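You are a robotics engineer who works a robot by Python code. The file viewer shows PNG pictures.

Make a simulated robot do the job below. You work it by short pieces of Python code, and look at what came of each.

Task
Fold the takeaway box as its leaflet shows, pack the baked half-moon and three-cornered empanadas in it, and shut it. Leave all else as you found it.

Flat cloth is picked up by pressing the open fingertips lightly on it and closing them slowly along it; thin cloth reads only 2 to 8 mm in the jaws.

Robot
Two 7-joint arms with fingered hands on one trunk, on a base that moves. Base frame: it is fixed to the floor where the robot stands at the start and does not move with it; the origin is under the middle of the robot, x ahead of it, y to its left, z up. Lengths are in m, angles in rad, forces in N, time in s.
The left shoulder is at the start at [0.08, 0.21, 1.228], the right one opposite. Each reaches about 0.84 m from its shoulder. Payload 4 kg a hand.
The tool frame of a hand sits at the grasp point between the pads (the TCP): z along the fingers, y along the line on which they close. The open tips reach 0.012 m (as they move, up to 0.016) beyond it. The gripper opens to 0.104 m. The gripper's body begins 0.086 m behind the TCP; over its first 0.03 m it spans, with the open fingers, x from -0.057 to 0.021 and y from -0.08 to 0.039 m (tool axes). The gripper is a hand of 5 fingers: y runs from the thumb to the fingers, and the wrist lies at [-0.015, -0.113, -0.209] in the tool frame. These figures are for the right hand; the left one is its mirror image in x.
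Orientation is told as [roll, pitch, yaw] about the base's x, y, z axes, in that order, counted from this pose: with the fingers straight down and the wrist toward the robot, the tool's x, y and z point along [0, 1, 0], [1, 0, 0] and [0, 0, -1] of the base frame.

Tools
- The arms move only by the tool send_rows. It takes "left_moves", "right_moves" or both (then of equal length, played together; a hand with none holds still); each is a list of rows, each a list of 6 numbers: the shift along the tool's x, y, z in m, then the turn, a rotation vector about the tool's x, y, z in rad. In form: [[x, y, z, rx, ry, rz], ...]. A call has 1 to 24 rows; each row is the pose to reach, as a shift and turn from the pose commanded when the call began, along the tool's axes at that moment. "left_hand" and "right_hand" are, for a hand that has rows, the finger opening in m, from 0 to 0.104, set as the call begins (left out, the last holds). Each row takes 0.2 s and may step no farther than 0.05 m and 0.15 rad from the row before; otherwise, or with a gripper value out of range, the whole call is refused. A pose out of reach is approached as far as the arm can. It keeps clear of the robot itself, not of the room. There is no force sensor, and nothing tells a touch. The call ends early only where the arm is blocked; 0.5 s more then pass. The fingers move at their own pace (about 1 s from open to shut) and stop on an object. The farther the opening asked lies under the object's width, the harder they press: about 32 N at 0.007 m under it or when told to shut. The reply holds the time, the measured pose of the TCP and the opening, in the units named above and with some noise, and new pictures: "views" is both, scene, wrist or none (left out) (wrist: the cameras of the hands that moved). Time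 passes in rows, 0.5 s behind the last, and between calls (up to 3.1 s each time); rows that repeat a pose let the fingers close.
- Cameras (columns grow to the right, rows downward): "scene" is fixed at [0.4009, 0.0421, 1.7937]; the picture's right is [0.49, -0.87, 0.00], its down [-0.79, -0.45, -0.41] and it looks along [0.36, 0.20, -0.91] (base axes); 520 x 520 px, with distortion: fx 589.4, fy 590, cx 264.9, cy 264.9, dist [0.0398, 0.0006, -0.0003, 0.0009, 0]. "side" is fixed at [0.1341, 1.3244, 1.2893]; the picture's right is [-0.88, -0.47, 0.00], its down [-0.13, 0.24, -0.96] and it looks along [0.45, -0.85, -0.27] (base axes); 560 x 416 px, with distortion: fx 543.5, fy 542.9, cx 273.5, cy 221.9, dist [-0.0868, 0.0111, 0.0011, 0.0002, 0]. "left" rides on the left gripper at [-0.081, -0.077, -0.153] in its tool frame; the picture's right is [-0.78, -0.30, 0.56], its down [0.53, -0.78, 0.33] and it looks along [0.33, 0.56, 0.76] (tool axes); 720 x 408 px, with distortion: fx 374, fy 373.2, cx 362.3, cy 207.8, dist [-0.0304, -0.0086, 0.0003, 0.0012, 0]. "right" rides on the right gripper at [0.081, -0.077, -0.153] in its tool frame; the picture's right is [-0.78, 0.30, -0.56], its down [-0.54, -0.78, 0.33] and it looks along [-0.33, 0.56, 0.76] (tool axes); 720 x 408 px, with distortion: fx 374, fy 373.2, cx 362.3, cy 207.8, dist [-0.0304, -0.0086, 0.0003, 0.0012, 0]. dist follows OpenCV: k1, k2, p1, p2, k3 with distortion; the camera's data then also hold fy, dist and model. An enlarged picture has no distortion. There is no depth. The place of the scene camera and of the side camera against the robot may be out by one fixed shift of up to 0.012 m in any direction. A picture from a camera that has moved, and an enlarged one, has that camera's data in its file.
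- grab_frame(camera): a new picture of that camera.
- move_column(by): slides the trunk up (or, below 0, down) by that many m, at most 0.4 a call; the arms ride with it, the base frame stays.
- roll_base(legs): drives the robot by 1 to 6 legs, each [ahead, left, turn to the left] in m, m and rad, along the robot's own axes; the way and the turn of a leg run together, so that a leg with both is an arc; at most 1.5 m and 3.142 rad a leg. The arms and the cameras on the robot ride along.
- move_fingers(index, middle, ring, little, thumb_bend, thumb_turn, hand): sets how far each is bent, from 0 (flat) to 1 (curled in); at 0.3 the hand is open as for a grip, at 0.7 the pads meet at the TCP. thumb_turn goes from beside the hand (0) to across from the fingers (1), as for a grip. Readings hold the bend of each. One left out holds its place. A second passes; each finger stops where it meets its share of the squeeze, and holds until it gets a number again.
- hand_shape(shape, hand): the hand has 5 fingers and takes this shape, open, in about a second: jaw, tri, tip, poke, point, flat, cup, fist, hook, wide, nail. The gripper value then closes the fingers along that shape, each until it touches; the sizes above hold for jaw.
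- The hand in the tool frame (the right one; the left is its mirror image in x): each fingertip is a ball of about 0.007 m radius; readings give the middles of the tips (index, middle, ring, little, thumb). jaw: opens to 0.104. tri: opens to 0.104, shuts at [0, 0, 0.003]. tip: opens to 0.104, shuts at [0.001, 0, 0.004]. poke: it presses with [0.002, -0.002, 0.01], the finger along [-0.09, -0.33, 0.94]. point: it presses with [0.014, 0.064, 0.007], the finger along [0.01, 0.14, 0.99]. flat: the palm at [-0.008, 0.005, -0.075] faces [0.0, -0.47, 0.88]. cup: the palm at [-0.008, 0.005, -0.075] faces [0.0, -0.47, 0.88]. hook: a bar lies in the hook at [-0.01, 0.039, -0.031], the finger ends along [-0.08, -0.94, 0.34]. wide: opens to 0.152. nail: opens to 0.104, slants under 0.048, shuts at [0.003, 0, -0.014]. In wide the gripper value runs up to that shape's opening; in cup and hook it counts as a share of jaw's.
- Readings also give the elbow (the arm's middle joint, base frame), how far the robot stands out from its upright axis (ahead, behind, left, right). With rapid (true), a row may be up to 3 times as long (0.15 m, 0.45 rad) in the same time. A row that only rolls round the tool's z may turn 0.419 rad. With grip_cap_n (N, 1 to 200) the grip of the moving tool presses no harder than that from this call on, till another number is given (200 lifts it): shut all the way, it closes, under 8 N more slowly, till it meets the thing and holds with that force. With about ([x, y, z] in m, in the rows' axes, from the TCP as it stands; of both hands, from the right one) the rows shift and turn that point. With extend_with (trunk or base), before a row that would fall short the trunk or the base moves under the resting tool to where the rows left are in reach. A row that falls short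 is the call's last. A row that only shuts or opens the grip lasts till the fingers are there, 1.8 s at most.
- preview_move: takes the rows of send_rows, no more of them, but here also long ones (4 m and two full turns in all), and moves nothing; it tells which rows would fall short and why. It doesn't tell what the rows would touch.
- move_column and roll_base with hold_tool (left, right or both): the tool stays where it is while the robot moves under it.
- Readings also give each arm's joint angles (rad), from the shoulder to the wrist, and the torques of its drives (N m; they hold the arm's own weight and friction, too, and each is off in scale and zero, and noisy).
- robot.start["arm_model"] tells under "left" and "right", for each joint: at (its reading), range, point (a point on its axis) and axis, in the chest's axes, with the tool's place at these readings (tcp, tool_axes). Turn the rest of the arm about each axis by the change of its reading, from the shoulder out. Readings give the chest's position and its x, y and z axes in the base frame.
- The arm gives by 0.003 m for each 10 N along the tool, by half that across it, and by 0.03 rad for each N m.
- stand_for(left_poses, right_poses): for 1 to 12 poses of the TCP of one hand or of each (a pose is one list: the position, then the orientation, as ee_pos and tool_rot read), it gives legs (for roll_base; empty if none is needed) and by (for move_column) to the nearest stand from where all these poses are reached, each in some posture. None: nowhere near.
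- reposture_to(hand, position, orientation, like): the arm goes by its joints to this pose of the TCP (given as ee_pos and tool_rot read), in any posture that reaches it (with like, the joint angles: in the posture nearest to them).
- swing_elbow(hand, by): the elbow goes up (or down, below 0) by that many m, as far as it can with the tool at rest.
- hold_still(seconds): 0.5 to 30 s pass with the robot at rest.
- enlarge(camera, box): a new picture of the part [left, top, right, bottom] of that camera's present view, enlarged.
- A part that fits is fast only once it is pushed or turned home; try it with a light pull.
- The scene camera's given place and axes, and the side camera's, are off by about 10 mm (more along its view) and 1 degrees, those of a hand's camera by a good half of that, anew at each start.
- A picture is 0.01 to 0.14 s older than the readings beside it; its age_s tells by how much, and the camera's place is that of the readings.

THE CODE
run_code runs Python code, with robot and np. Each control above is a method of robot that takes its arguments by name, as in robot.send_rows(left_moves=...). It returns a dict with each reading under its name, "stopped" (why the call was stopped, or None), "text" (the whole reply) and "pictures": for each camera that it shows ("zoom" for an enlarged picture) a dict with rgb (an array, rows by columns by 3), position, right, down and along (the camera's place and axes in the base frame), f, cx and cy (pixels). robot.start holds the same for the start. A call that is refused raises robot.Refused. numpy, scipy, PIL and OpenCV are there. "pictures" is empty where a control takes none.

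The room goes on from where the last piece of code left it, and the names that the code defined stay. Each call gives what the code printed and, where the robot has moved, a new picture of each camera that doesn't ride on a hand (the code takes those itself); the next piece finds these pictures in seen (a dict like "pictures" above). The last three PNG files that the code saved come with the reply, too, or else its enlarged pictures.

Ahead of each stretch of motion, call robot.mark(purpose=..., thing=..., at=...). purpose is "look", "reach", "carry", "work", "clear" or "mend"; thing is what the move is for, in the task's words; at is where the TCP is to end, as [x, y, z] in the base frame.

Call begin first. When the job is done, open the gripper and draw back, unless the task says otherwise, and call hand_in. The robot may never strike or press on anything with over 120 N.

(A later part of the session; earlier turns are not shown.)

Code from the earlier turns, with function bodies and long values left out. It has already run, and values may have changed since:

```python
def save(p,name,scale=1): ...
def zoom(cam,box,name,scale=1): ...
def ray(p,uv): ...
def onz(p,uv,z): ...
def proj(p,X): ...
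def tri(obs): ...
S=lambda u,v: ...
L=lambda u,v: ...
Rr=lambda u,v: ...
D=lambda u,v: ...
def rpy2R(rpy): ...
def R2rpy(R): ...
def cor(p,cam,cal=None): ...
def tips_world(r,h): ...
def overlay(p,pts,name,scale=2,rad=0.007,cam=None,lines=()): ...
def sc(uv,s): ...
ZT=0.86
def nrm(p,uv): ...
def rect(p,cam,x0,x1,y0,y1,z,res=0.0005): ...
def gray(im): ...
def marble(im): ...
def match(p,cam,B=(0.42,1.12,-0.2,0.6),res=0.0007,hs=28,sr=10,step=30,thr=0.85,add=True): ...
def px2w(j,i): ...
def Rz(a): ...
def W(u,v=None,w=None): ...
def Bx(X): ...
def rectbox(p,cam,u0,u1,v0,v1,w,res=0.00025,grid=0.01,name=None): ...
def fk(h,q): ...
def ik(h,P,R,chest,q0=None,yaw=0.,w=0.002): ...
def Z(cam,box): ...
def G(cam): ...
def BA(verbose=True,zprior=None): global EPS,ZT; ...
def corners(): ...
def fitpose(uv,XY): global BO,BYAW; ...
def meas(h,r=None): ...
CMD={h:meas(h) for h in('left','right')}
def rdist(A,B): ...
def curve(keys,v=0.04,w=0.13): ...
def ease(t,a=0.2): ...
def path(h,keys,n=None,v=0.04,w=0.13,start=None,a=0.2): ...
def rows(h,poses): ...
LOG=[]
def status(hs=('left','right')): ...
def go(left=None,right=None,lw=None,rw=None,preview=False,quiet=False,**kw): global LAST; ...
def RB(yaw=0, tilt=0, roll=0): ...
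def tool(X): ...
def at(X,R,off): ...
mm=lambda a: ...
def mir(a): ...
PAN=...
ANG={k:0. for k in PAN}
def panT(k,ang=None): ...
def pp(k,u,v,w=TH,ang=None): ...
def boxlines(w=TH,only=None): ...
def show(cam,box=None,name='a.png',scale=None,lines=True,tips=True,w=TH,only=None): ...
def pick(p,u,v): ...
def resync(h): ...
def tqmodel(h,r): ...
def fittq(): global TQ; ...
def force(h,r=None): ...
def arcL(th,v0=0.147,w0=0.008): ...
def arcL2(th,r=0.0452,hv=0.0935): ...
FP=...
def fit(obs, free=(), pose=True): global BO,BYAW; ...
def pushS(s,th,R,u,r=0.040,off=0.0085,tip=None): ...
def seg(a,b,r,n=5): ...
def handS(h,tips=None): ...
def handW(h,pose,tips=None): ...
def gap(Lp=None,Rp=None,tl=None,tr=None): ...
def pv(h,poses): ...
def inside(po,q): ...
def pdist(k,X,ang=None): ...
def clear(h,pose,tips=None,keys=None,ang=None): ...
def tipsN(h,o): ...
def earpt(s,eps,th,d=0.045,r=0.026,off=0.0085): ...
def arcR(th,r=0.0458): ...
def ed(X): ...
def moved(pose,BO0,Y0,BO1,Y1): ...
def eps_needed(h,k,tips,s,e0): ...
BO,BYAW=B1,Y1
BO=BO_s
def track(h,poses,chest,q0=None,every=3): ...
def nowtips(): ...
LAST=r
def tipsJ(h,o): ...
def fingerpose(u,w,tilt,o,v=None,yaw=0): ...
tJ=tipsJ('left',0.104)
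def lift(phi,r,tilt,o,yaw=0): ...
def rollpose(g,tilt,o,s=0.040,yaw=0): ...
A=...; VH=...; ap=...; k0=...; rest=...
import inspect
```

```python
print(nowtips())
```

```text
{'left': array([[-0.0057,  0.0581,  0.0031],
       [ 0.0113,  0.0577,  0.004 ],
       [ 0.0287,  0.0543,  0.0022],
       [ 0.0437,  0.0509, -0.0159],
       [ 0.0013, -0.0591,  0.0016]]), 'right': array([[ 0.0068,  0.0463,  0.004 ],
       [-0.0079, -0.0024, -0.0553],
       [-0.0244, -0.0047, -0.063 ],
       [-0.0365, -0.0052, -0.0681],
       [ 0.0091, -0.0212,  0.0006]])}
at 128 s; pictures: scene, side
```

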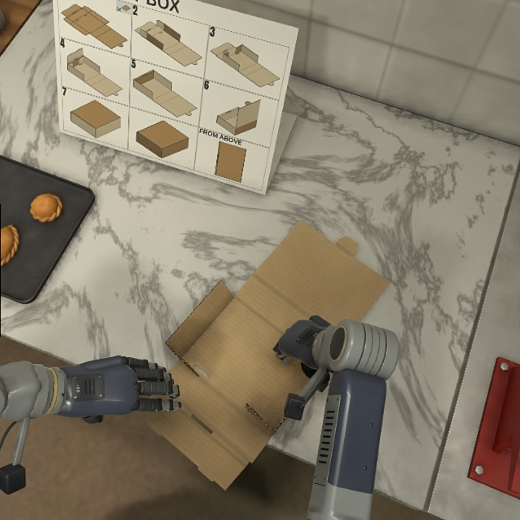

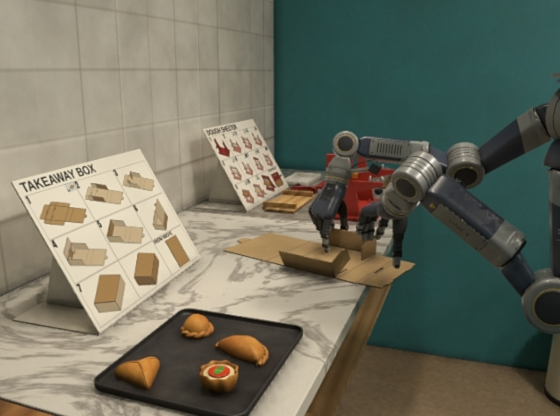

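```python
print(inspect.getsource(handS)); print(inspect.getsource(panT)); print({k:np.round(np.array(v)*1e3,1).tolist() for k,v in PAN.items()})
for VH in (0.0,0.015):
  for yaw in (0,-8,-14):
    for t0 in (33,38):
        ps=[]
        for phi,r,t in [(0,.092,t0),(10,.092,t0),(22,.091,t0-2),(36,.09,t0-5),(50,.089,t0-8),(64,.088,22)]:
            p,n=lift(phi,r,t,0.104,yaw); ps.append(p)
        print(VH,yaw,t0,end=' '); pv('left',ps)
```

```text
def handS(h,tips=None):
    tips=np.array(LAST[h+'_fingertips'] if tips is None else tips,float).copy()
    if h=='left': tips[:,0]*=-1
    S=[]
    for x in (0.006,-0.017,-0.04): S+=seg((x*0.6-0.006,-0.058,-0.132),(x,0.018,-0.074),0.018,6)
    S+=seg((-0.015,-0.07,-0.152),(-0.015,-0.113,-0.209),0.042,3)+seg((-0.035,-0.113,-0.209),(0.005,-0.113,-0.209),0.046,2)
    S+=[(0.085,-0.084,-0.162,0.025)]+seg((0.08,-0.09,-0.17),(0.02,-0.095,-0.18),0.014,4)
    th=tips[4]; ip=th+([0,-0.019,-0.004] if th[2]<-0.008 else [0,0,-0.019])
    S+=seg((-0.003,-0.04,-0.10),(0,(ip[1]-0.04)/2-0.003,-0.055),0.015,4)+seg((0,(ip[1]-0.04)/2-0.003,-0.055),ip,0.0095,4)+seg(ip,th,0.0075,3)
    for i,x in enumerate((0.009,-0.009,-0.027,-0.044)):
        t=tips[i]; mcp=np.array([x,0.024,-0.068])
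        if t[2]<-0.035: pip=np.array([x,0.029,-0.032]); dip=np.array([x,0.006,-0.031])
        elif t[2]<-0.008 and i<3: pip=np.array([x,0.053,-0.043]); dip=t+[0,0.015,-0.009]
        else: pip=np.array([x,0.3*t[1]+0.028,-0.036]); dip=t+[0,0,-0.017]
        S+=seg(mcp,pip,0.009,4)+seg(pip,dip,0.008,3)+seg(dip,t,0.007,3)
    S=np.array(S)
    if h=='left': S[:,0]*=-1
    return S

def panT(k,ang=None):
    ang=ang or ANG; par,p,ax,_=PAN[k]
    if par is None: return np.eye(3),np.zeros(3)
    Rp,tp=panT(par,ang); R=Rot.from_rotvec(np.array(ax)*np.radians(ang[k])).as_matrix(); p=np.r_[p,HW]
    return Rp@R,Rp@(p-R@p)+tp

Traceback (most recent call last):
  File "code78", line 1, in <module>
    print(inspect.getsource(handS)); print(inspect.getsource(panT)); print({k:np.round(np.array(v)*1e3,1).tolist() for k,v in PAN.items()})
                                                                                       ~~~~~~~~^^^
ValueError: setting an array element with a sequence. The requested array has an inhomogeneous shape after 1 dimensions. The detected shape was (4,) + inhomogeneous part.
at 128 s; pictures: none, as the robot has not moved
```

```python
for k,v in PAN.items(): print(k,v[0],v[1],v[2],np.round(np.array(v[3])*1e3,1).tolist())
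for VH in (0.0,0.015):
  for yaw in (0,-8,-14):
    for t0 in (33,38):
        ps=[]
        for phi,r,t in [(0,.092,t0),(10,.092,t0),(22,.091,t0-2),(36,.09,t0-5),(50,.089,t0-8),(64,.088,22)]:
            p,n=lift(phi,r,t,0.104,yaw); ps.append(p)
        print(VH,yaw,t0,end=' '); pv('left',ps)
```

```text
base None None None [[[0.0, 96.0], [142.5, 96.0], [142.5, -96.0], [0.0, -96.0]], [[7.3, 36.0], [12.3, 36.0], [12.3, 70.0], [7.3, 70.0]], [[7.3, -36.0], [12.3, -36.0], [12.3, -70.0], [7.3, -70.0]]]
sL base (0, 0.096) (1, 0, 0) [[[2.5, 96.0], [2.5, 145.0], [141.0, 145.0], [141.0, 96.0]]]
sR base (0, -0.096) (-1, 0, 0) [[[2.5, -96.0], [2.5, -145.0], [141.0, -145.0], [141.0, -96.0]]]
eL sL (0.0025, 0) (0, 1, 0) [[[2.5, 99.5], [2.5, 142.0], [-36.0, 142.0], [-56.0, 132.0], [-56.0, 99.5]]]
eR sR (0.0025, 0) (0, 1, 0) [[[2.5, -99.5], [2.5, -142.0], [-36.0, -142.0], [-56.0, -132.0], [-56.0, -99.5]]]
front base (0, 0) (0, 1, 0) [[[0.0, 97.5], [-48.5, 97.5], [-48.5, -97.5], [0.0, -97.5]]]
strip front (-0.0485, 0) (0, 1, 0) [[[-48.5, 93.5], [-58.0, 93.5], [-58.0, -93.5], [-48.5, -93.5]], [[-50.0, 21.0], [-55.5, 21.0], [-55.5, -21.0], [-50.0, -21.0]]]
inner strip (-0.058, 0) (0, 1, 0) [[[-58.0, 93.5], [-103.5, 90.5], [-103.5, 69.0], [-106.5, 67.0], [-106.5, 39.5], [-103.5, 37.5], [-103.5, -37.5], [-106.5, -39.5], [-106.5, -67.0], [-103.5, -69.0], [-103.5, -90.5], [-58.0, -93.5]]]
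back base (0.1425, 0) (0, -1, 0) [[[142.5, 97.5], [194.0, 97.5], [194.0, -97.5], [142.5, -97.5]]]
lid back (0.194, 0) (0, -1, 0) [[[194.0, 97.5], [331.7, 97.5], [331.7, -97.5], [194.0, -97.5]]]
tab lid (0.3317, 0) (0, -1, 0) [[[331.7, 19.5], [343.0, 19.5], [357.5, 12.0], [357.5, -12.0], [343.0, -19.5], [331.7, -19.5]]]
0.0 0 33 left left hand would fall short: row 2 (row 2: the arm would meet the robot's body; short by 0.005 m and 0.0 rad; another posture of the arm reaches the last pose; with extend_with the robot looks for a place from which the rows are in reach)
0.0 0 38 left left hand would fall short: row 4 (row 4: the arm would meet the robot's body; short by 0.026 m and 0.052 rad; another posture of the arm reaches the last pose; with extend_with the robot looks for a place from which the rows are in reach)
0.0 -8 33 left every row is in reach
0.0 -8 38 left every row is in reach
0.0 -14 33 left every row is in reach
0.0 -14 38 left every row is in reach
0.015 0 33 left every row is in reach
0.015 0 38 left every row is in reach
0.015 -8 33 left every row is in reach
0.015 -8 38 left every row is in reach
0.015 -14 33 left every row is in reach
0.015 -14 38 left every row is in reach
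at 128 s; pictures: scene, side
```

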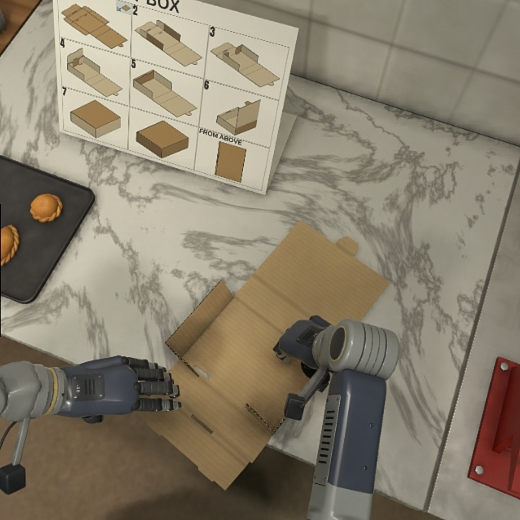

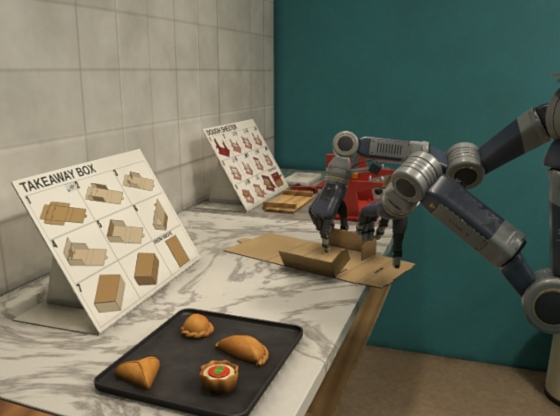

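```python
VH=0.015
ks=[]
for phi,r,t in [(0,.094,38),(10,.094,38),(22,.093,37),(36,.091,34),(50,.089,30),(64,.088,26),(78,.088,23),(90,.088,22)]:
    p,n=lift(phi,r,t,0.104,0); ks.append(p); print(phi,round(n*1e3,1),np.round(Bx(p[0])*1e3,1))
pre=[fingerpose(-0.118,0.035,28,0.104,v=0.025,yaw=-14),fingerpose(-0.116,-0.006,37,0.104,yaw=-2),fingerpose(-0.104,-0.026,38,0.104)]
PA=path('left',pre+ks+[rollpose(15,22,0.104),rollpose(30,22,0.104)],v=0.022,w=0.12,a=0.12)
tj=tipsJ('left',0.104)
for i,p in enumerate(PA):
    T=Bx(tj[0]@p[1].T+p[0])*1e3
    c=clear('left',p,tj,['inner','strip','front','eL','sL'])
    X,rr=handW('left',p,tj); d=ed(X); z=X[:,2]-ZT
    cc=np.where(d>0,z,np.where(z>0,np.hypot(d,z),-d))-rr
    print(i,np.round(T),c,'counter',round(cc.min()*1e3))
print(gap(PA,None,tj))
go(left=PA,preview=True)
print({k:v for k,v in LAST.items() if 'right' in k and 'joint' not in k})
```

```text
0 28.5 [-142.6   15.   -60.6]
10 23.5 [-145.3   15.   -38.9]
22 20.0 [-142.9   15.   -14.9]
36 16.5 [-134.2   15.    11.5]
50 13.5 [-120.4   15.    34.5]
64 10.0 [-102.1   15.    53.5]
78 8.5 [-82.3  15.   66. ]
90 8.5 [-64.5  15.   70.6]
0 [-65.  32.  91.] {'inner': 73.2, 'strip': 80.8, 'front': 81.0, 'eL': 44.6, 'sL': 82.6} counter 84
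1 [-77.  30.  86.] {'inner': 75.0, 'strip': 75.5, 'front': 77.1, 'eL': 52.8, 'sL': 86.1} counter 79
2 [-94.  28.  75.] {'inner': 64.9, 'strip': 69.9, 'front': 73.7, 'eL': 67.7, 'sL': 94.9} counter 73
3 [-108.   25.   64.] {'inner': 53.1, 'strip': 66.5, 'front': 71.9, 'eL': 82.6, 'sL': 105.6} counter 68
4 [-117.   22.   51.] {'inner': 40.5, 'strip': 63.4, 'front': 70.2, 'eL': 94.2, 'sL': 115.2} counter 64
5 [-120.   19.   37.] {'inner': 27.7, 'strip': 58.9, 'front': 66.9, 'eL': 100.3, 'sL': 120.3} counter 59
6 [-118.   16.   22.] {'inner': 14.4, 'strip': 53.2, 'front': 62.3, 'eL': 102.8, 'sL': 120.2} counter 53
7 [-117.   11.    4.] {'inner': 4.1, 'strip': 50.6, 'front': 60.1, 'eL': 107.5, 'sL': 121.9} counter 51
8 [-114.    9.  -15.] {'inner': 6.9, 'strip': 50.1, 'front': 59.3, 'eL': 111.6, 'sL': 121.8} counter 50
9 [-96.   9. -27.] {'inner': 1.2, 'strip': 38.9, 'front': 47.3, 'eL': 100.9, 'sL': 108.5} counter 34
10 [-97.   9.  -9.] {'inner': -8.3, 'strip': 32.3, 'front': 41.6, 'eL': 94.1, 'sL': 106.4} counter 34
11 [-95.   9.  13.] {'inner': 2.6, 'strip': 30.6, 'front': 39.8, 'eL': 86.3, 'sL': 105.4} counter 36
12 [-88.   9.  33.] {'inner': 22.2, 'strip': 34.9, 'front': 42.1, 'eL': 78.4, 'sL': 104.1} counter 41
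13 [-78.   9.  50.] {'inner': 39.5, 'strip': 43.4, 'front': 47.8, 'eL': 68.7, 'sL': 100.8} counter 49
14 [-63.   9.  65.] {'inner': 54.4, 'strip': 54.6, 'front': 56.1, 'eL': 56.6, 'sL': 95.8} counter 59
15 [-46.   9.  77.] {'inner': 47.2, 'strip': 66.6, 'front': 66.6, 'eL': 44.0, 'sL': 90.1} counter 70
16 [-26.   9.  86.] {'inner': 41.9, 'strip': 78.4, 'front': 75.4, 'eL': 34.6, 'sL': 85.2} counter 78
17 [-5.  9. 90.] {'inner': 37.8, 'strip': 64.5, 'front': 72.3, 'eL': 31.4, 'sL': 82.1} counter 73
18 [ 8.  9. 90.] {'inner': 36.4, 'strip': 54.4, 'front': 61.4, 'eL': 32.4, 'sL': 80.9} counter 63
19 [13.  9. 89.] {'inner': 35.1, 'strip': 50.4, 'front': 57.2, 'eL': 32.6, 'sL': 80.0} counter 59
[156. 165. 178. 191. 203. 212. 213. 213. 212. 196. 195. 190. 182. 170. 154. 137. 118.  99.  87.  83.]
20 rows: every row is in reach
left fingertips at the last pose, as now bent (base frame): [[0.539, 0.177, 0.939], [0.542, 0.194, 0.938], [0.54, 0.211, 0.938], [0.533, 0.228, 0.954], [0.432, 0.199, 0.896]]
{'right_ee_pos': [0.6234, 0.0708, 0.8765], 'right_tool_rot': [0.0, 0.273, 1.319], 'right_width': 0.0548, 'right_shape': 'fingers', 'right_bend': [0.41, 0.99, 1.0, 1.0, 0.52, 0.98], 'right_fingertips': [[0.0071, 0.0447, 0.0032], [-0.0087, -0.0037, -0.0556], [-0.0241, -0.0052, -0.0639], [-0.0372, -0.0055, -0.0689], [0.007, -0.025, 0.0009]], 'right_elbow': [0.3454, -0.0869, 1.0647]}
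at 128 s; pictures: scene, side
```

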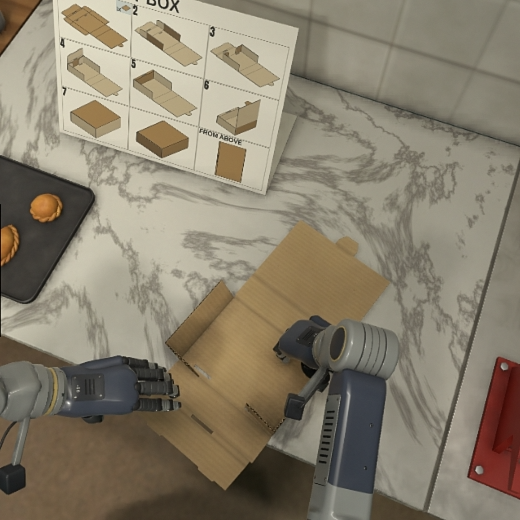

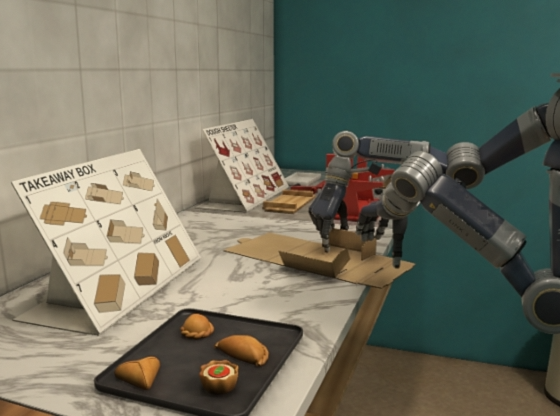

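```python
pre=[fingerpose(-0.120,0.035,28,0.104,v=0.025,yaw=-14),fingerpose(-0.121,-0.008,37,0.104,yaw=-2),fingerpose(-0.109,-0.030,38,0.104),fingerpose(-0.095,-0.031,38,0.104)]
P1=path('left',pre,v=0.024,w=0.12,a=0.2)
P2=path('left',ks[1:]+[rollpose(12,22,0.104),rollpose(25,22,0.104)],v=0.015,w=0.1,a=0.15,start=P1[-1])
print(len(P1),len(P2),[clear('left',p,tj,['inner'])['inner'] for p in P1])
robot.mark(purpose='reach',thing='front flap of the takeaway box',at=[float(x) for x in P1[-1][0]])
r=go(left=P1)
if not r['stopped']:
    robot.mark(purpose='work',thing='front wall of the takeaway box (fold up)',at=[float(x) for x in P2[-1][0]])
    r=go(left=P2)
print(force('left'),force('right'))
ANG['front']=90; ANG['strip']=25
p1=show('scene',[130,270,330,470],'a.png')
p2=show('side',[280,170,440,290],'b.png')
p3=show('right',None,'c.png')
```

```text
11 15 [73.4, 74.5, 63.7, 51.2, 38.0, 24.7, 12.2, 7.8, 13.5, 7.3, 3.0]
left box [-143.7   16.8  -64.4] dev mm [0.2 1.8 0.2] rot [-0.002 -0.002 -0.004] w 0.1034 tips(box) [[-95.7, 10.5, -31.2], [-188.9, 16.9, -102.1]] tq [0.09, -0.97, -1.19, 7.49, -0.51, 0.68, -0.05]
right box [111.5 -83.8  26.9] dev mm [ 2.9 -0.7  7.2] rot [ 0.024 -0.012 -0.004] w 0.0606 tips(box) [[107.9, -41.5, 9.9], [103.9, -113.4, 33.5]] tq [-2.28, 5.77, -1.04, 1.14, 0.09, -0.68, -0.1]
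left box [-45.5  16.   72. ] dev mm [1.5 0.8 1.1] rot [-0.001 -0.007  0.   ] w 0.1023 tips(box) [[8.2, 9.8, 91.2], [-99.2, 16.0, 47.9]] tq [0.04, 1.98, 0.16, 6.17, -0.67, 1.55, -0.04]
right box [110.  -80.1  26.9] dev mm [2.  3.1 7.2] rot [ 0.025 -0.01   0.001] w 0.0583 tips(box) [[109.2, -38.2, 11.2], [101.5, -108.3, 33.3]] tq [-0.67, 7.15, -0.91, 0.45, -0.76, -0.94, -0.15]
[-2.6  0.1  0.7] [ 2.9  1.6 14.2]
at 136 s; pictures: scene, side, a.png, b.png, c.png
```

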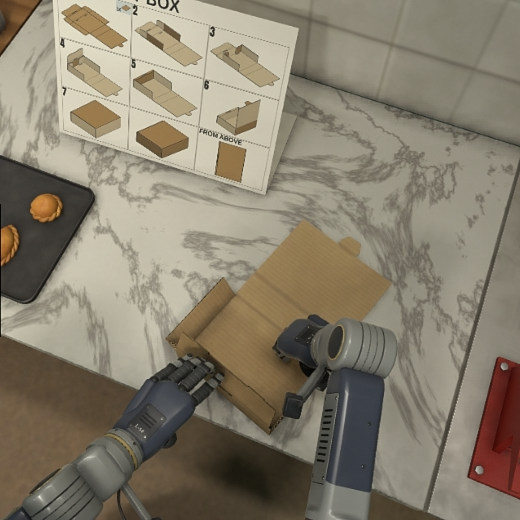

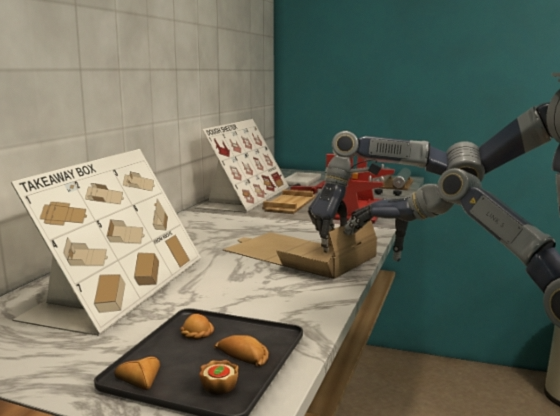

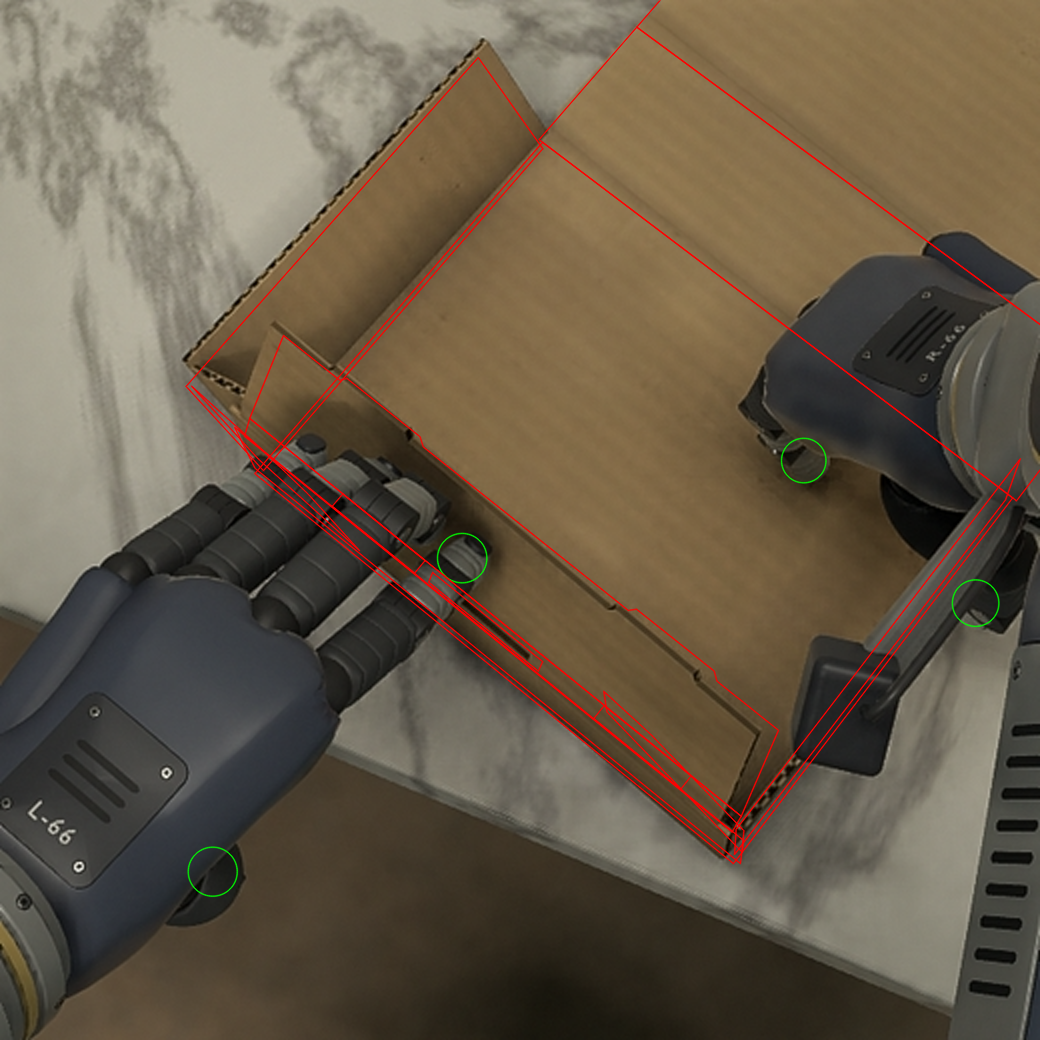

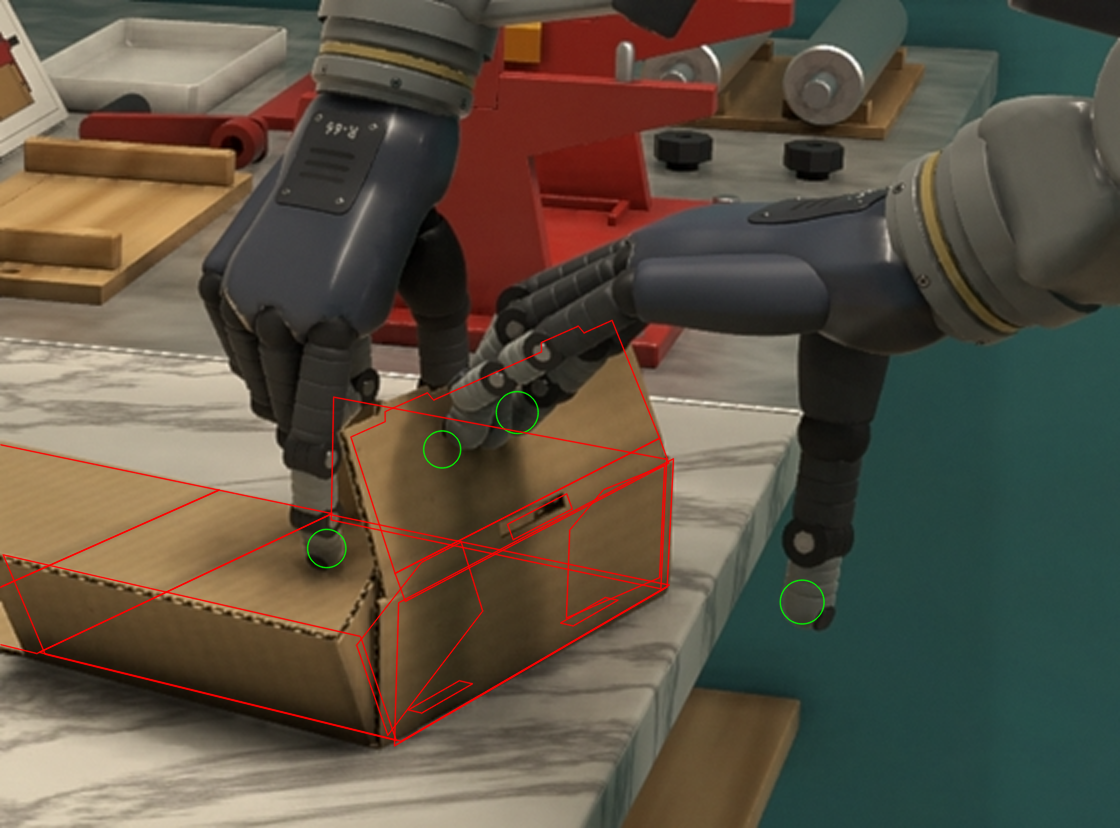

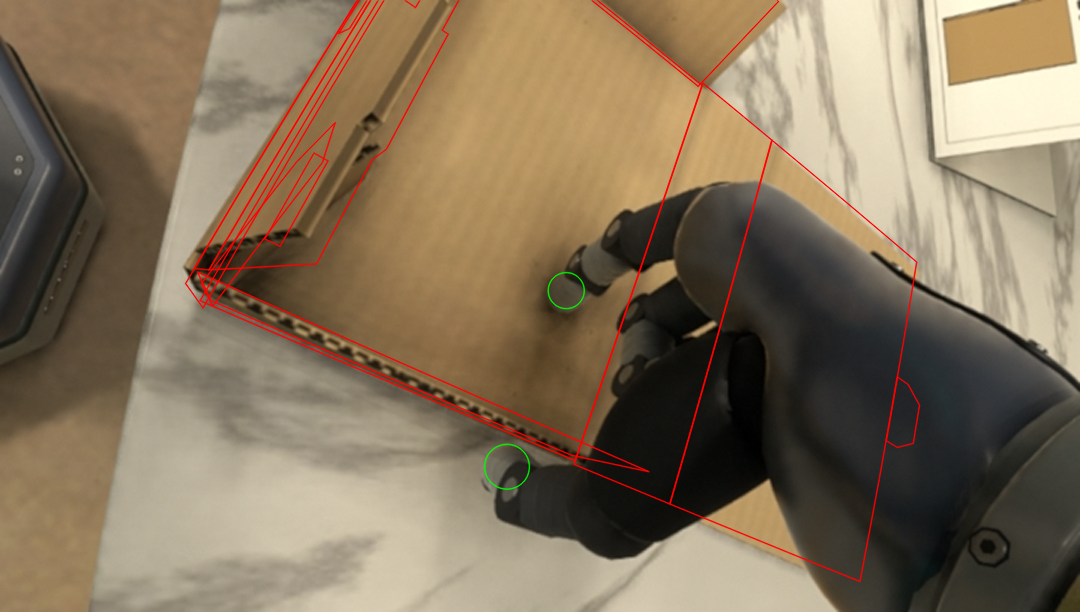

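```python
print(FP)
p4=show('scene',[210,200,410,400],'a.png',lines=False,tips=False)
p5=show('left',None,'b.png',lines=False)
p6=show('right',[60,40,340,240],'c.png',lines=False)
```

```text
{'lidL': ('lid', 0.3317, 0.0975), 'lidR': ('lid', 0.3317, -0.0975), 'sLb': ('sL', 0.141, 0.145), 'sRb': ('sR', 0.141, -0.145), 'sLf': ('sL', 0.0025, 0.145), 'sRf': ('sR', 0.0025, -0.145), 'innerL': ('inner', -0.1035, 0.0905), 'innerR': ('inner', -0.1035, -0.0905), 'eLout': ('eL', -0.056, 0.132), 'eRout': ('eR', -0.056, -0.132), 'eLin': ('eL', -0.056, 0.0995), 'eRin': ('eR', -0.056, -0.0995), 'eLch': ('eL', -0.036, 0.142), 'eRch': ('eR', -0.036, -0.142), 'frontL': ('front', -0.0485, 0.0975), 'frontR': ('front', -0.0485, -0.0975), 'backL': ('back', 0.194, 0.0975), 'backR': ('back', 0.194, -0.0975), 'bL': ('base', 0.1425, 0.096), 'bR': ('base', 0.1425, -0.096), 'fL': ('base', 0, 0.096), 'fR': ('base', 0, -0.096), 'tabL': ('tab', 0.3575, 0.012), 'tabR': ('tab', 0.3575, -0.012), 'slotLL': ('base', 0.0098, 0.07), 'slotLR': ('base', 0.0098, 0.036), 'slotRL': ('base', 0.0098, -0.036), 'slotRR': ('base', 0.0098, -0.07), 'tsL': ('strip', -0.0528, 0.021), 'tsR': ('strip', -0.0528, -0.021)}
at 136 s; pictures: a.png, b.png, c.png
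```

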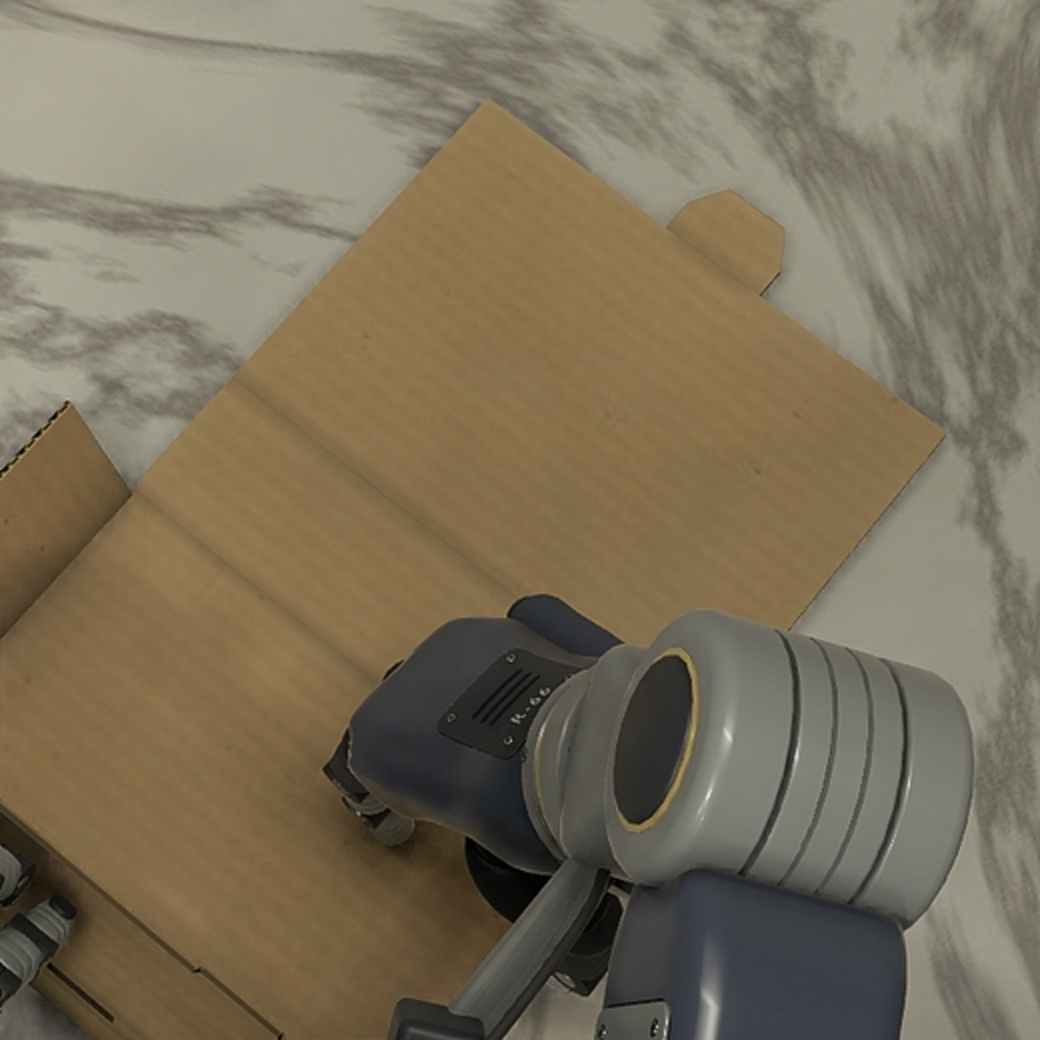

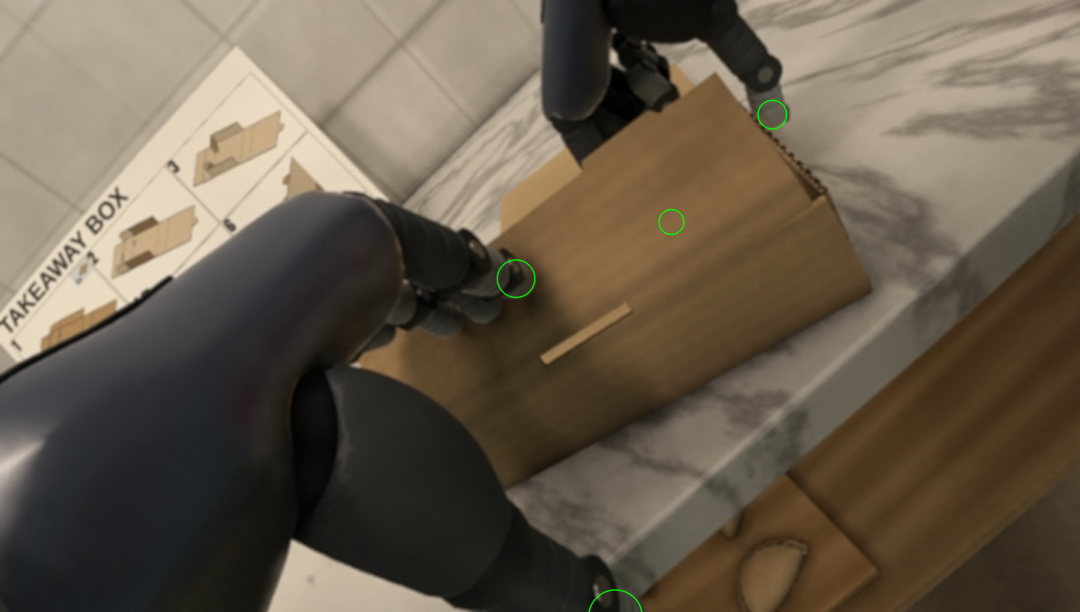

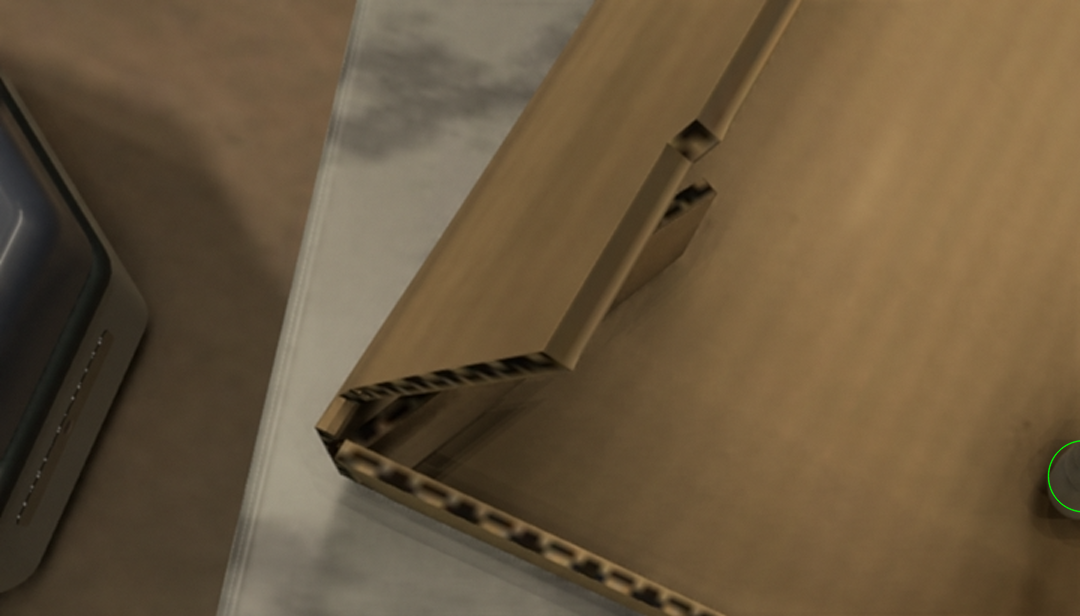

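```python
fit([(p4,{'lidL':(488,99),'lidR':(945,434),'sLb':(70,403),'bL':(133,491)}),
     (p1,{'sLf':(187,360),'innerL':(276,322),'innerR':(761,730)}),
     (p6,{'innerR':(575,367),'frontR':(317,428,0),'sRf':(345,442),'eRout':(715,190)}),
     (p5,{'innerR':(716,74,0),'frontR':(829,195,0)})],free=('sL','sR','front','strip','inner','eR'))
p1=show('right',[60,40,340,240],'a.png')
p2=show('side',[310,215,390,285],'b.png')
p3=show('scene',[150,320,230,400],'c.png')
```

```text
box [0.5301 0.1731 0.8497] -9.58 {'sL': np.float64(58.1), 'sR': np.float64(85.7), 'eL': np.float64(84.5), 'eR': np.float64(108.8), 'front': np.float64(90.8), 'strip': np.float64(23.9), 'inner': np.float64(-5.9)} res {'lidL': 0.7, 'lidR': 0.5, 'sLb': 0.0, 'bL': 1.0, 'sLf': 0.3, 'innerL': 0.2, 'innerR': 0.9, 'frontR': 1.0, 'sRf': 0.4, 'eRout': 1.0}
at 136 s; pictures: a.png, b.png, c.png
```

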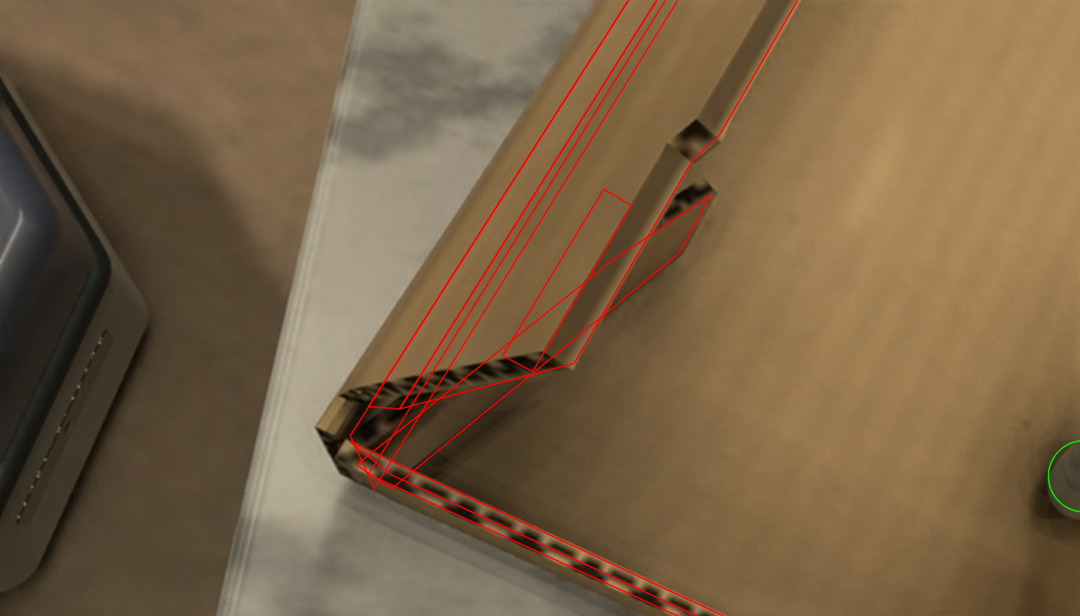

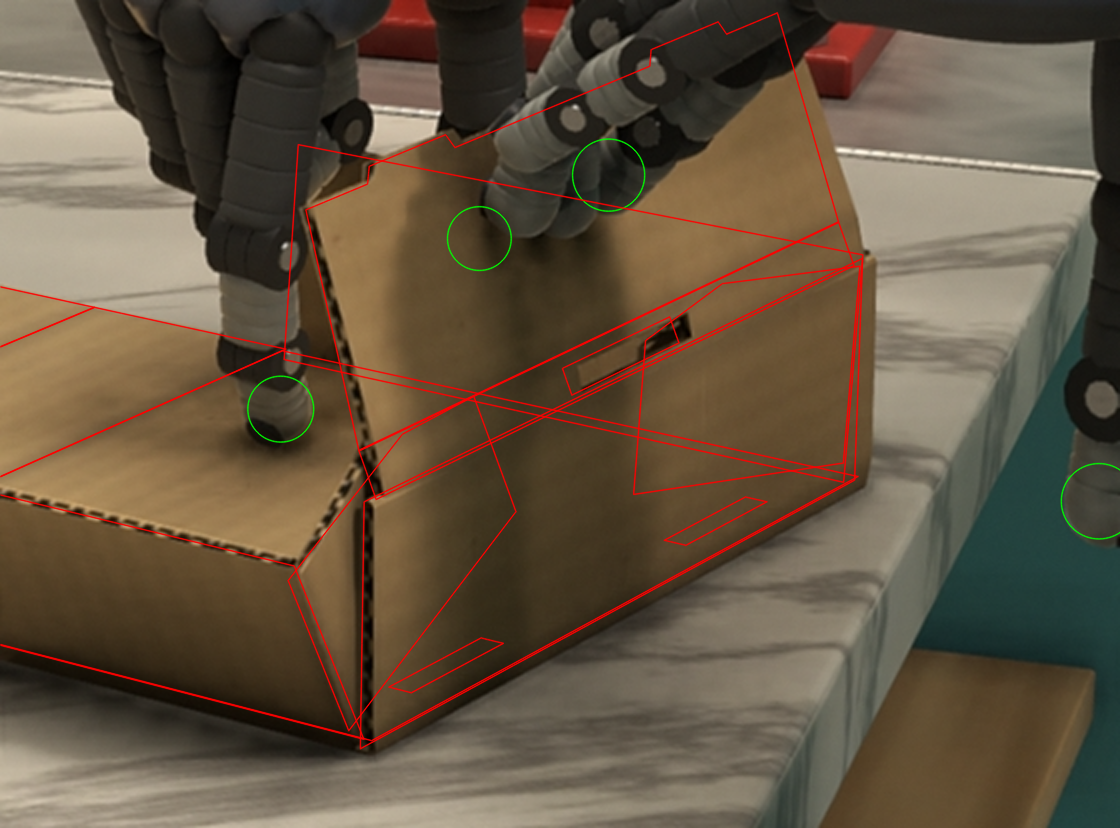

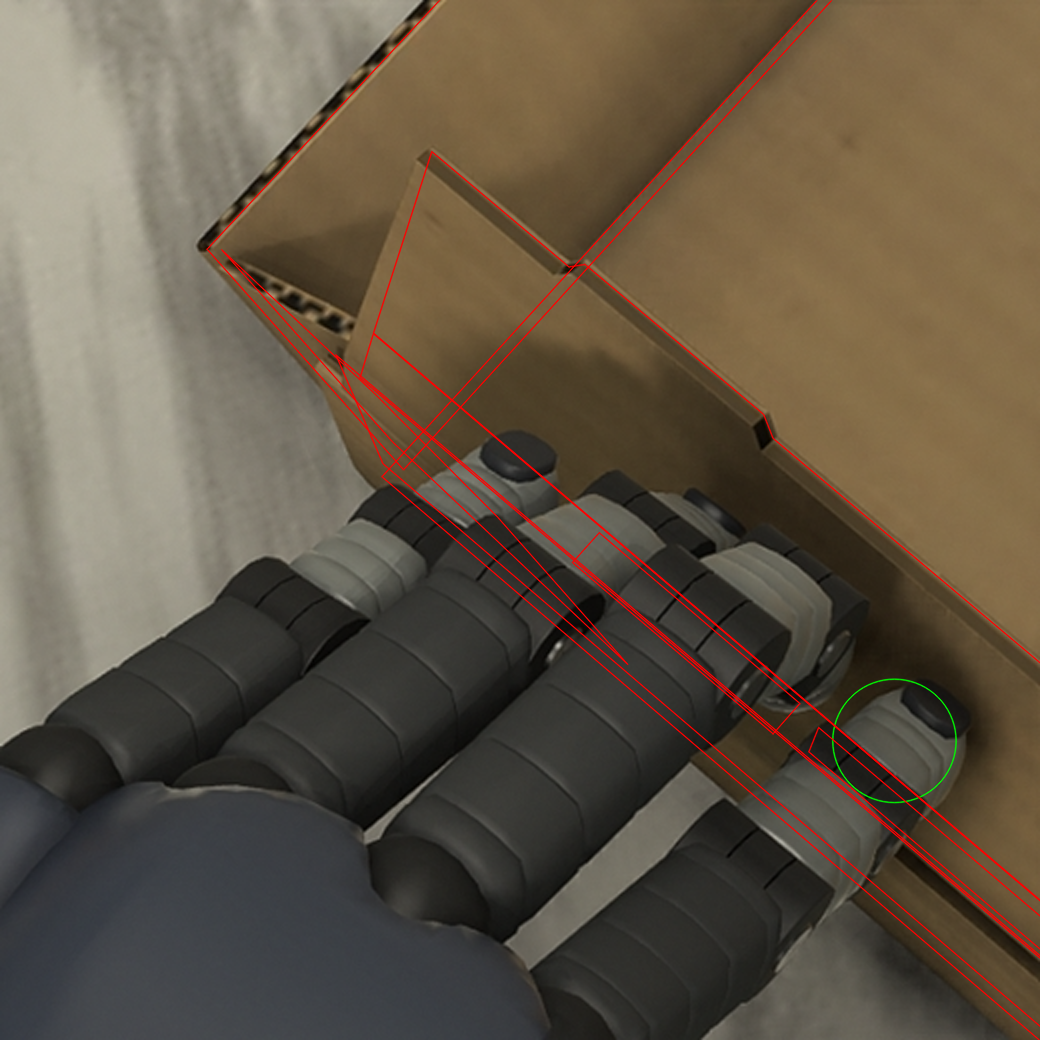

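```python
nt=nowtips(); print(nt); print({k:v for k,v in LAST.items() if 'left' in k and 'joint' not in k})
for h in ('left','right'):
    print(h,np.round(Bx(nt[h]@CMD[h][1].T+CMD[h][0])*1e3,1))
for r_ in LOG[-6:]: print(r_['left_width'],r_['left_fingertips'])
print(LAST['text'])
```

```text
{'left': array([[-0.0054,  0.0571,  0.0033],
       [ 0.011 ,  0.0587,  0.0039],
       [ 0.0272,  0.0595,  0.001 ],
       [ 0.043 ,  0.0576, -0.0192],
       [ 0.0004, -0.0587,  0.0018]]), 'right': array([[ 0.0054,  0.0447,  0.0045],
       [-0.0079, -0.0024, -0.0553],
       [-0.0244, -0.0047, -0.063 ],
       [-0.0365, -0.0052, -0.0681],
       [ 0.005 , -0.0293,  0.0021]])}
{'left_ee_pos': [0.4836, 0.1918, 0.9217], 'left_tool_rot': [0.0, -0.391, -0.142], 'left_width': 0.1023, 'left_shape': 'jaw', 'left_bend': [0.31, 0.31, 0.3, 0.3, 0.3, 0.97], 'left_fingertips': [[-0.0062, 0.0569, 0.0027], [0.0107, 0.058, 0.0035], [0.0267, 0.0591, 0.0006], [0.0434, 0.0573, -0.019], [0.0, -0.0589, 0.0018]], 'left_elbow': [0.0685, 0.3592, 0.9274], 'trunk travel left (down, up)': [-0.603, 0.237]}
left [[   4.1    5.7   89.3]
 [   5.3   22.1   89.3]
 [   4.6   38.2   92.3]
 [  -5.1   53.8  110.3]
 [-104.     8.7   47.3]]
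right [[ 105.6  -43.1    2.3]
 [ 116.5  -71.7   73.3]
 [ 132.9  -73.    81.3]
 [ 145.1  -73.    86.3]
 [ 100.1 -113.    26.3]]
0.067 [[0.0, 0.0414, 0.0005], [0.0086, -0.0039, -0.0468], [0.0247, -0.0064, -0.0547], [0.0363, -0.0082, -0.062], [0.002, -0.0416, 0.0]]
0.0675 [[-0.0001, 0.0424, 0.0012], [0.0086, -0.0039, -0.0468], [0.0247, -0.0064, -0.0547], [0.0363, -0.0082, -0.062], [0.002, -0.041, -0.0005]]
0.0672 [[-0.0003, 0.0398, 0.0007], [0.0086, -0.0039, -0.0468], [0.0247, -0.0064, -0.0547], [0.0363, -0.0082, -0.062], [0.0002, -0.0423, -0.0004]]
0.0673 [[0.0001, 0.0412, 0.0008], [0.0086, -0.0039, -0.0468], [0.0247, -0.0064, -0.0547], [0.0363, -0.0082, -0.062], [0.001, -0.0415, 0.0]]
0.1034 [[-0.0061, 0.0582, 0.0035], [0.0107, 0.059, 0.005], [0.0267, 0.0591, 0.0006], [0.0434, 0.0573, -0.019], [0.0, -0.0589, 0.0018]]
0.1023 [[-0.0062, 0.0569, 0.0027], [0.0107, 0.058, 0.0035], [0.0267, 0.0591, 0.0006], [0.0434, 0.0573, -0.019], [0.0, -0.0589, 0.0018]]
clock: 136.2
left_ee_pos: [0.4836, 0.1918, 0.9217]
left_tool_rot: [0.0, -0.391, -0.142]
left_width: 0.1023
left_shape: jaw
left_bend: [0.31, 0.31, 0.3, 0.3, 0.3, 0.97]
left_fingertips: [[-0.0062, 0.0569, 0.0027], [0.0107, 0.058, 0.0035], [0.0267, 0.0591, 0.0006], [0.0434, 0.0573, -0.019], [0.0, -0.0589, 0.0018]]
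left_joint angles: [0.675, -0.023, -1.182, 2.011, -0.382, -1.025, 0.38]
left_joint torques: [0.04, 1.98, 0.16, 6.17, -0.67, 1.55, -0.04]
left_elbow: [0.0685, 0.3592, 0.9274]
right_ee_pos: [0.6239, 0.0746, 0.8766]
right_tool_rot: [-0.004, 0.27, 1.32]
right_width: 0.0583
right_shape: fingers
right_bend: [0.42, 0.99, 1.0, 1.0, 0.5, 0.98]
right_fingertips: [[0.0054, 0.0443, 0.0041], [-0.0087, -0.0037, -0.0556], [-0.0241, -0.0052, -0.0639], [-0.0372, -0.0055, -0.0689], [0.0054, -0.0296, 0.0016]]
right_joint angles: [0.024, 1.059, -0.571, 0.682, 0.806, -1.445, -1.005]
right_joint torques: [-0.67, 7.15, -0.91, 0.45, -0.76, -0.94, -0.15]
right_elbow: [0.3467, -0.086, 1.066]
left joints allow a turn about the tool's z of: [4.538, -1.222]
trunk travel left (down, up): [-0.603, 0.237]
robot x, y, heading: [0.0101, 0.1413, 0.003]
stands out: [0.684, 0.27, 0.301, 0.297]
chest position: [0.0124, 0.1421, 1.2277]
chest axes: [[1.0, 0.0005, -0.0004], [-0.0005, 1.0, -0.0003], [0.0004, 0.0003, 1.0]]
at 136 s; pictures: scene, side
```

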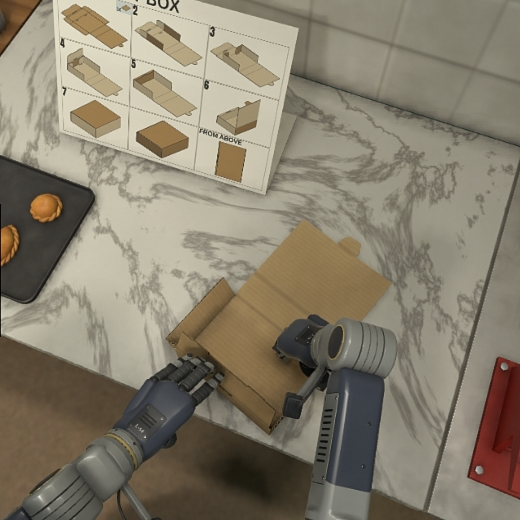

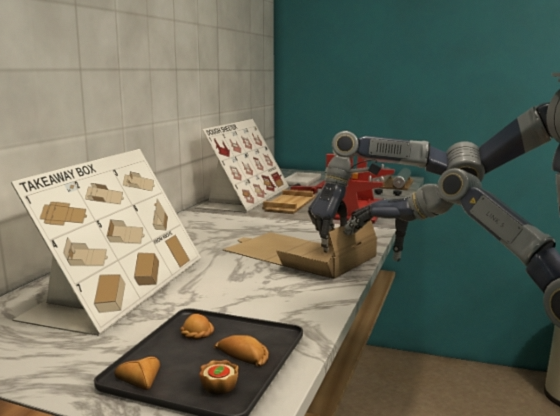

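```python
VH=0.012; o=0.028
tj=tipsJ('left',o)
keys=[fingerpose(0.006,0.088,22,o),fingerpose(0.0185,0.0815,22,o),fingerpose(0.026,0.0715,21,o),fingerpose(0.0305,0.0585,18,o),fingerpose(0.0315,0.053,15,o)]
P=path('left',keys[:1],n=4,a=0)+path('left',keys[1:],n=9,start=keys[0],a=0.15)
for p in P: print(np.round(Bx(tj[[0,4]]@p[1].T+p[0])*1e3,1).tolist())
print(gap(P,None,tj))
r=go(left=P,preview=True)
if 'every row is in reach' in r['text']:
    robot.mark(purpose='work',thing='top strip of the front wall (roll over the ears)',at=[float(x) for x in P[-1][0]])
    r=go(left=P,lw=o)
    print(force('left'),force('right'))
    ANG['strip']=90; ANG['inner']=8
    p1=show('scene',[130,270,330,470],'a.png')
    p2=show('side',[290,200,400,290],'b.png')
    p3=show('right',None,'c.png')
```

```text
[[-20.0, 4.7, 77.6], [-59.5, 9.9, 62.8]]
[[-11.4, 5.1, 81.1], [-50.7, 10.6, 66.2]]
[[-2.7, 5.6, 84.5], [-42.0, 11.3, 69.7]]
[[6.0, 6.0, 88.0], [-33.3, 12.0, 73.2]]
[[8.9, 6.0, 87.1], [-30.5, 12.0, 72.3]]
[[15.4, 6.0, 83.7], [-23.9, 12.0, 68.9]]
[[21.1, 6.0, 78.9], [-18.2, 12.0, 64.2]]
[[25.7, 6.0, 72.2], [-13.9, 12.0, 58.0]]
[[28.4, 6.0, 65.4], [-11.4, 12.0, 52.1]]
[[30.3, 6.0, 59.4], [-9.9, 12.0, 47.1]]
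[[31.0, 6.0, 55.8], [-9.4, 12.0, 44.6]]
[[31.5, 6.0, 53.5], [-9.3, 12.0, 43.2]]
[[31.5, 6.0, 53.0], [-9.3, 12.0, 43.1]]
[101.  97.  92.  86.  84.  78.  73.  70.  68.  64.  62.  60.  60.]
13 rows: every row is in reach
left fingertips at the last pose, as now bent (base frame): [[0.596, 0.168, 0.914], [0.6, 0.185, 0.914], [0.603, 0.201, 0.917], [0.599, 0.218, 0.936], [0.486, 0.193, 0.885]]
left box [10.7 14.5 58.1] dev mm [1.2 2.3 5.6] rot [ 0.001 -0.012 -0.   ] w 0.0292 tips(box) [[32.4, 8.8, 60.5], [-9.9, 14.6, 48.1]] tq [-0.42, 4.0, 0.65, 2.09, 0.32, 0.09, 0.02]
right box [109.7 -83.3  26.5] dev mm [2.5 1.2 6.8] rot [ 0.022 -0.018 -0.005] w 0.0582 tips(box) [[105.9, -39.3, 10.8], [101.8, -109.9, 32.9]] tq [-1.73, 7.0, -0.96, 1.65, 0.12, -1.22, -0.05]
[-2.8  1.5 10.1] [ 5.2 -0.5 12. ]
at 139 s; pictures: scene, side, a.png, b.png, c.png
```

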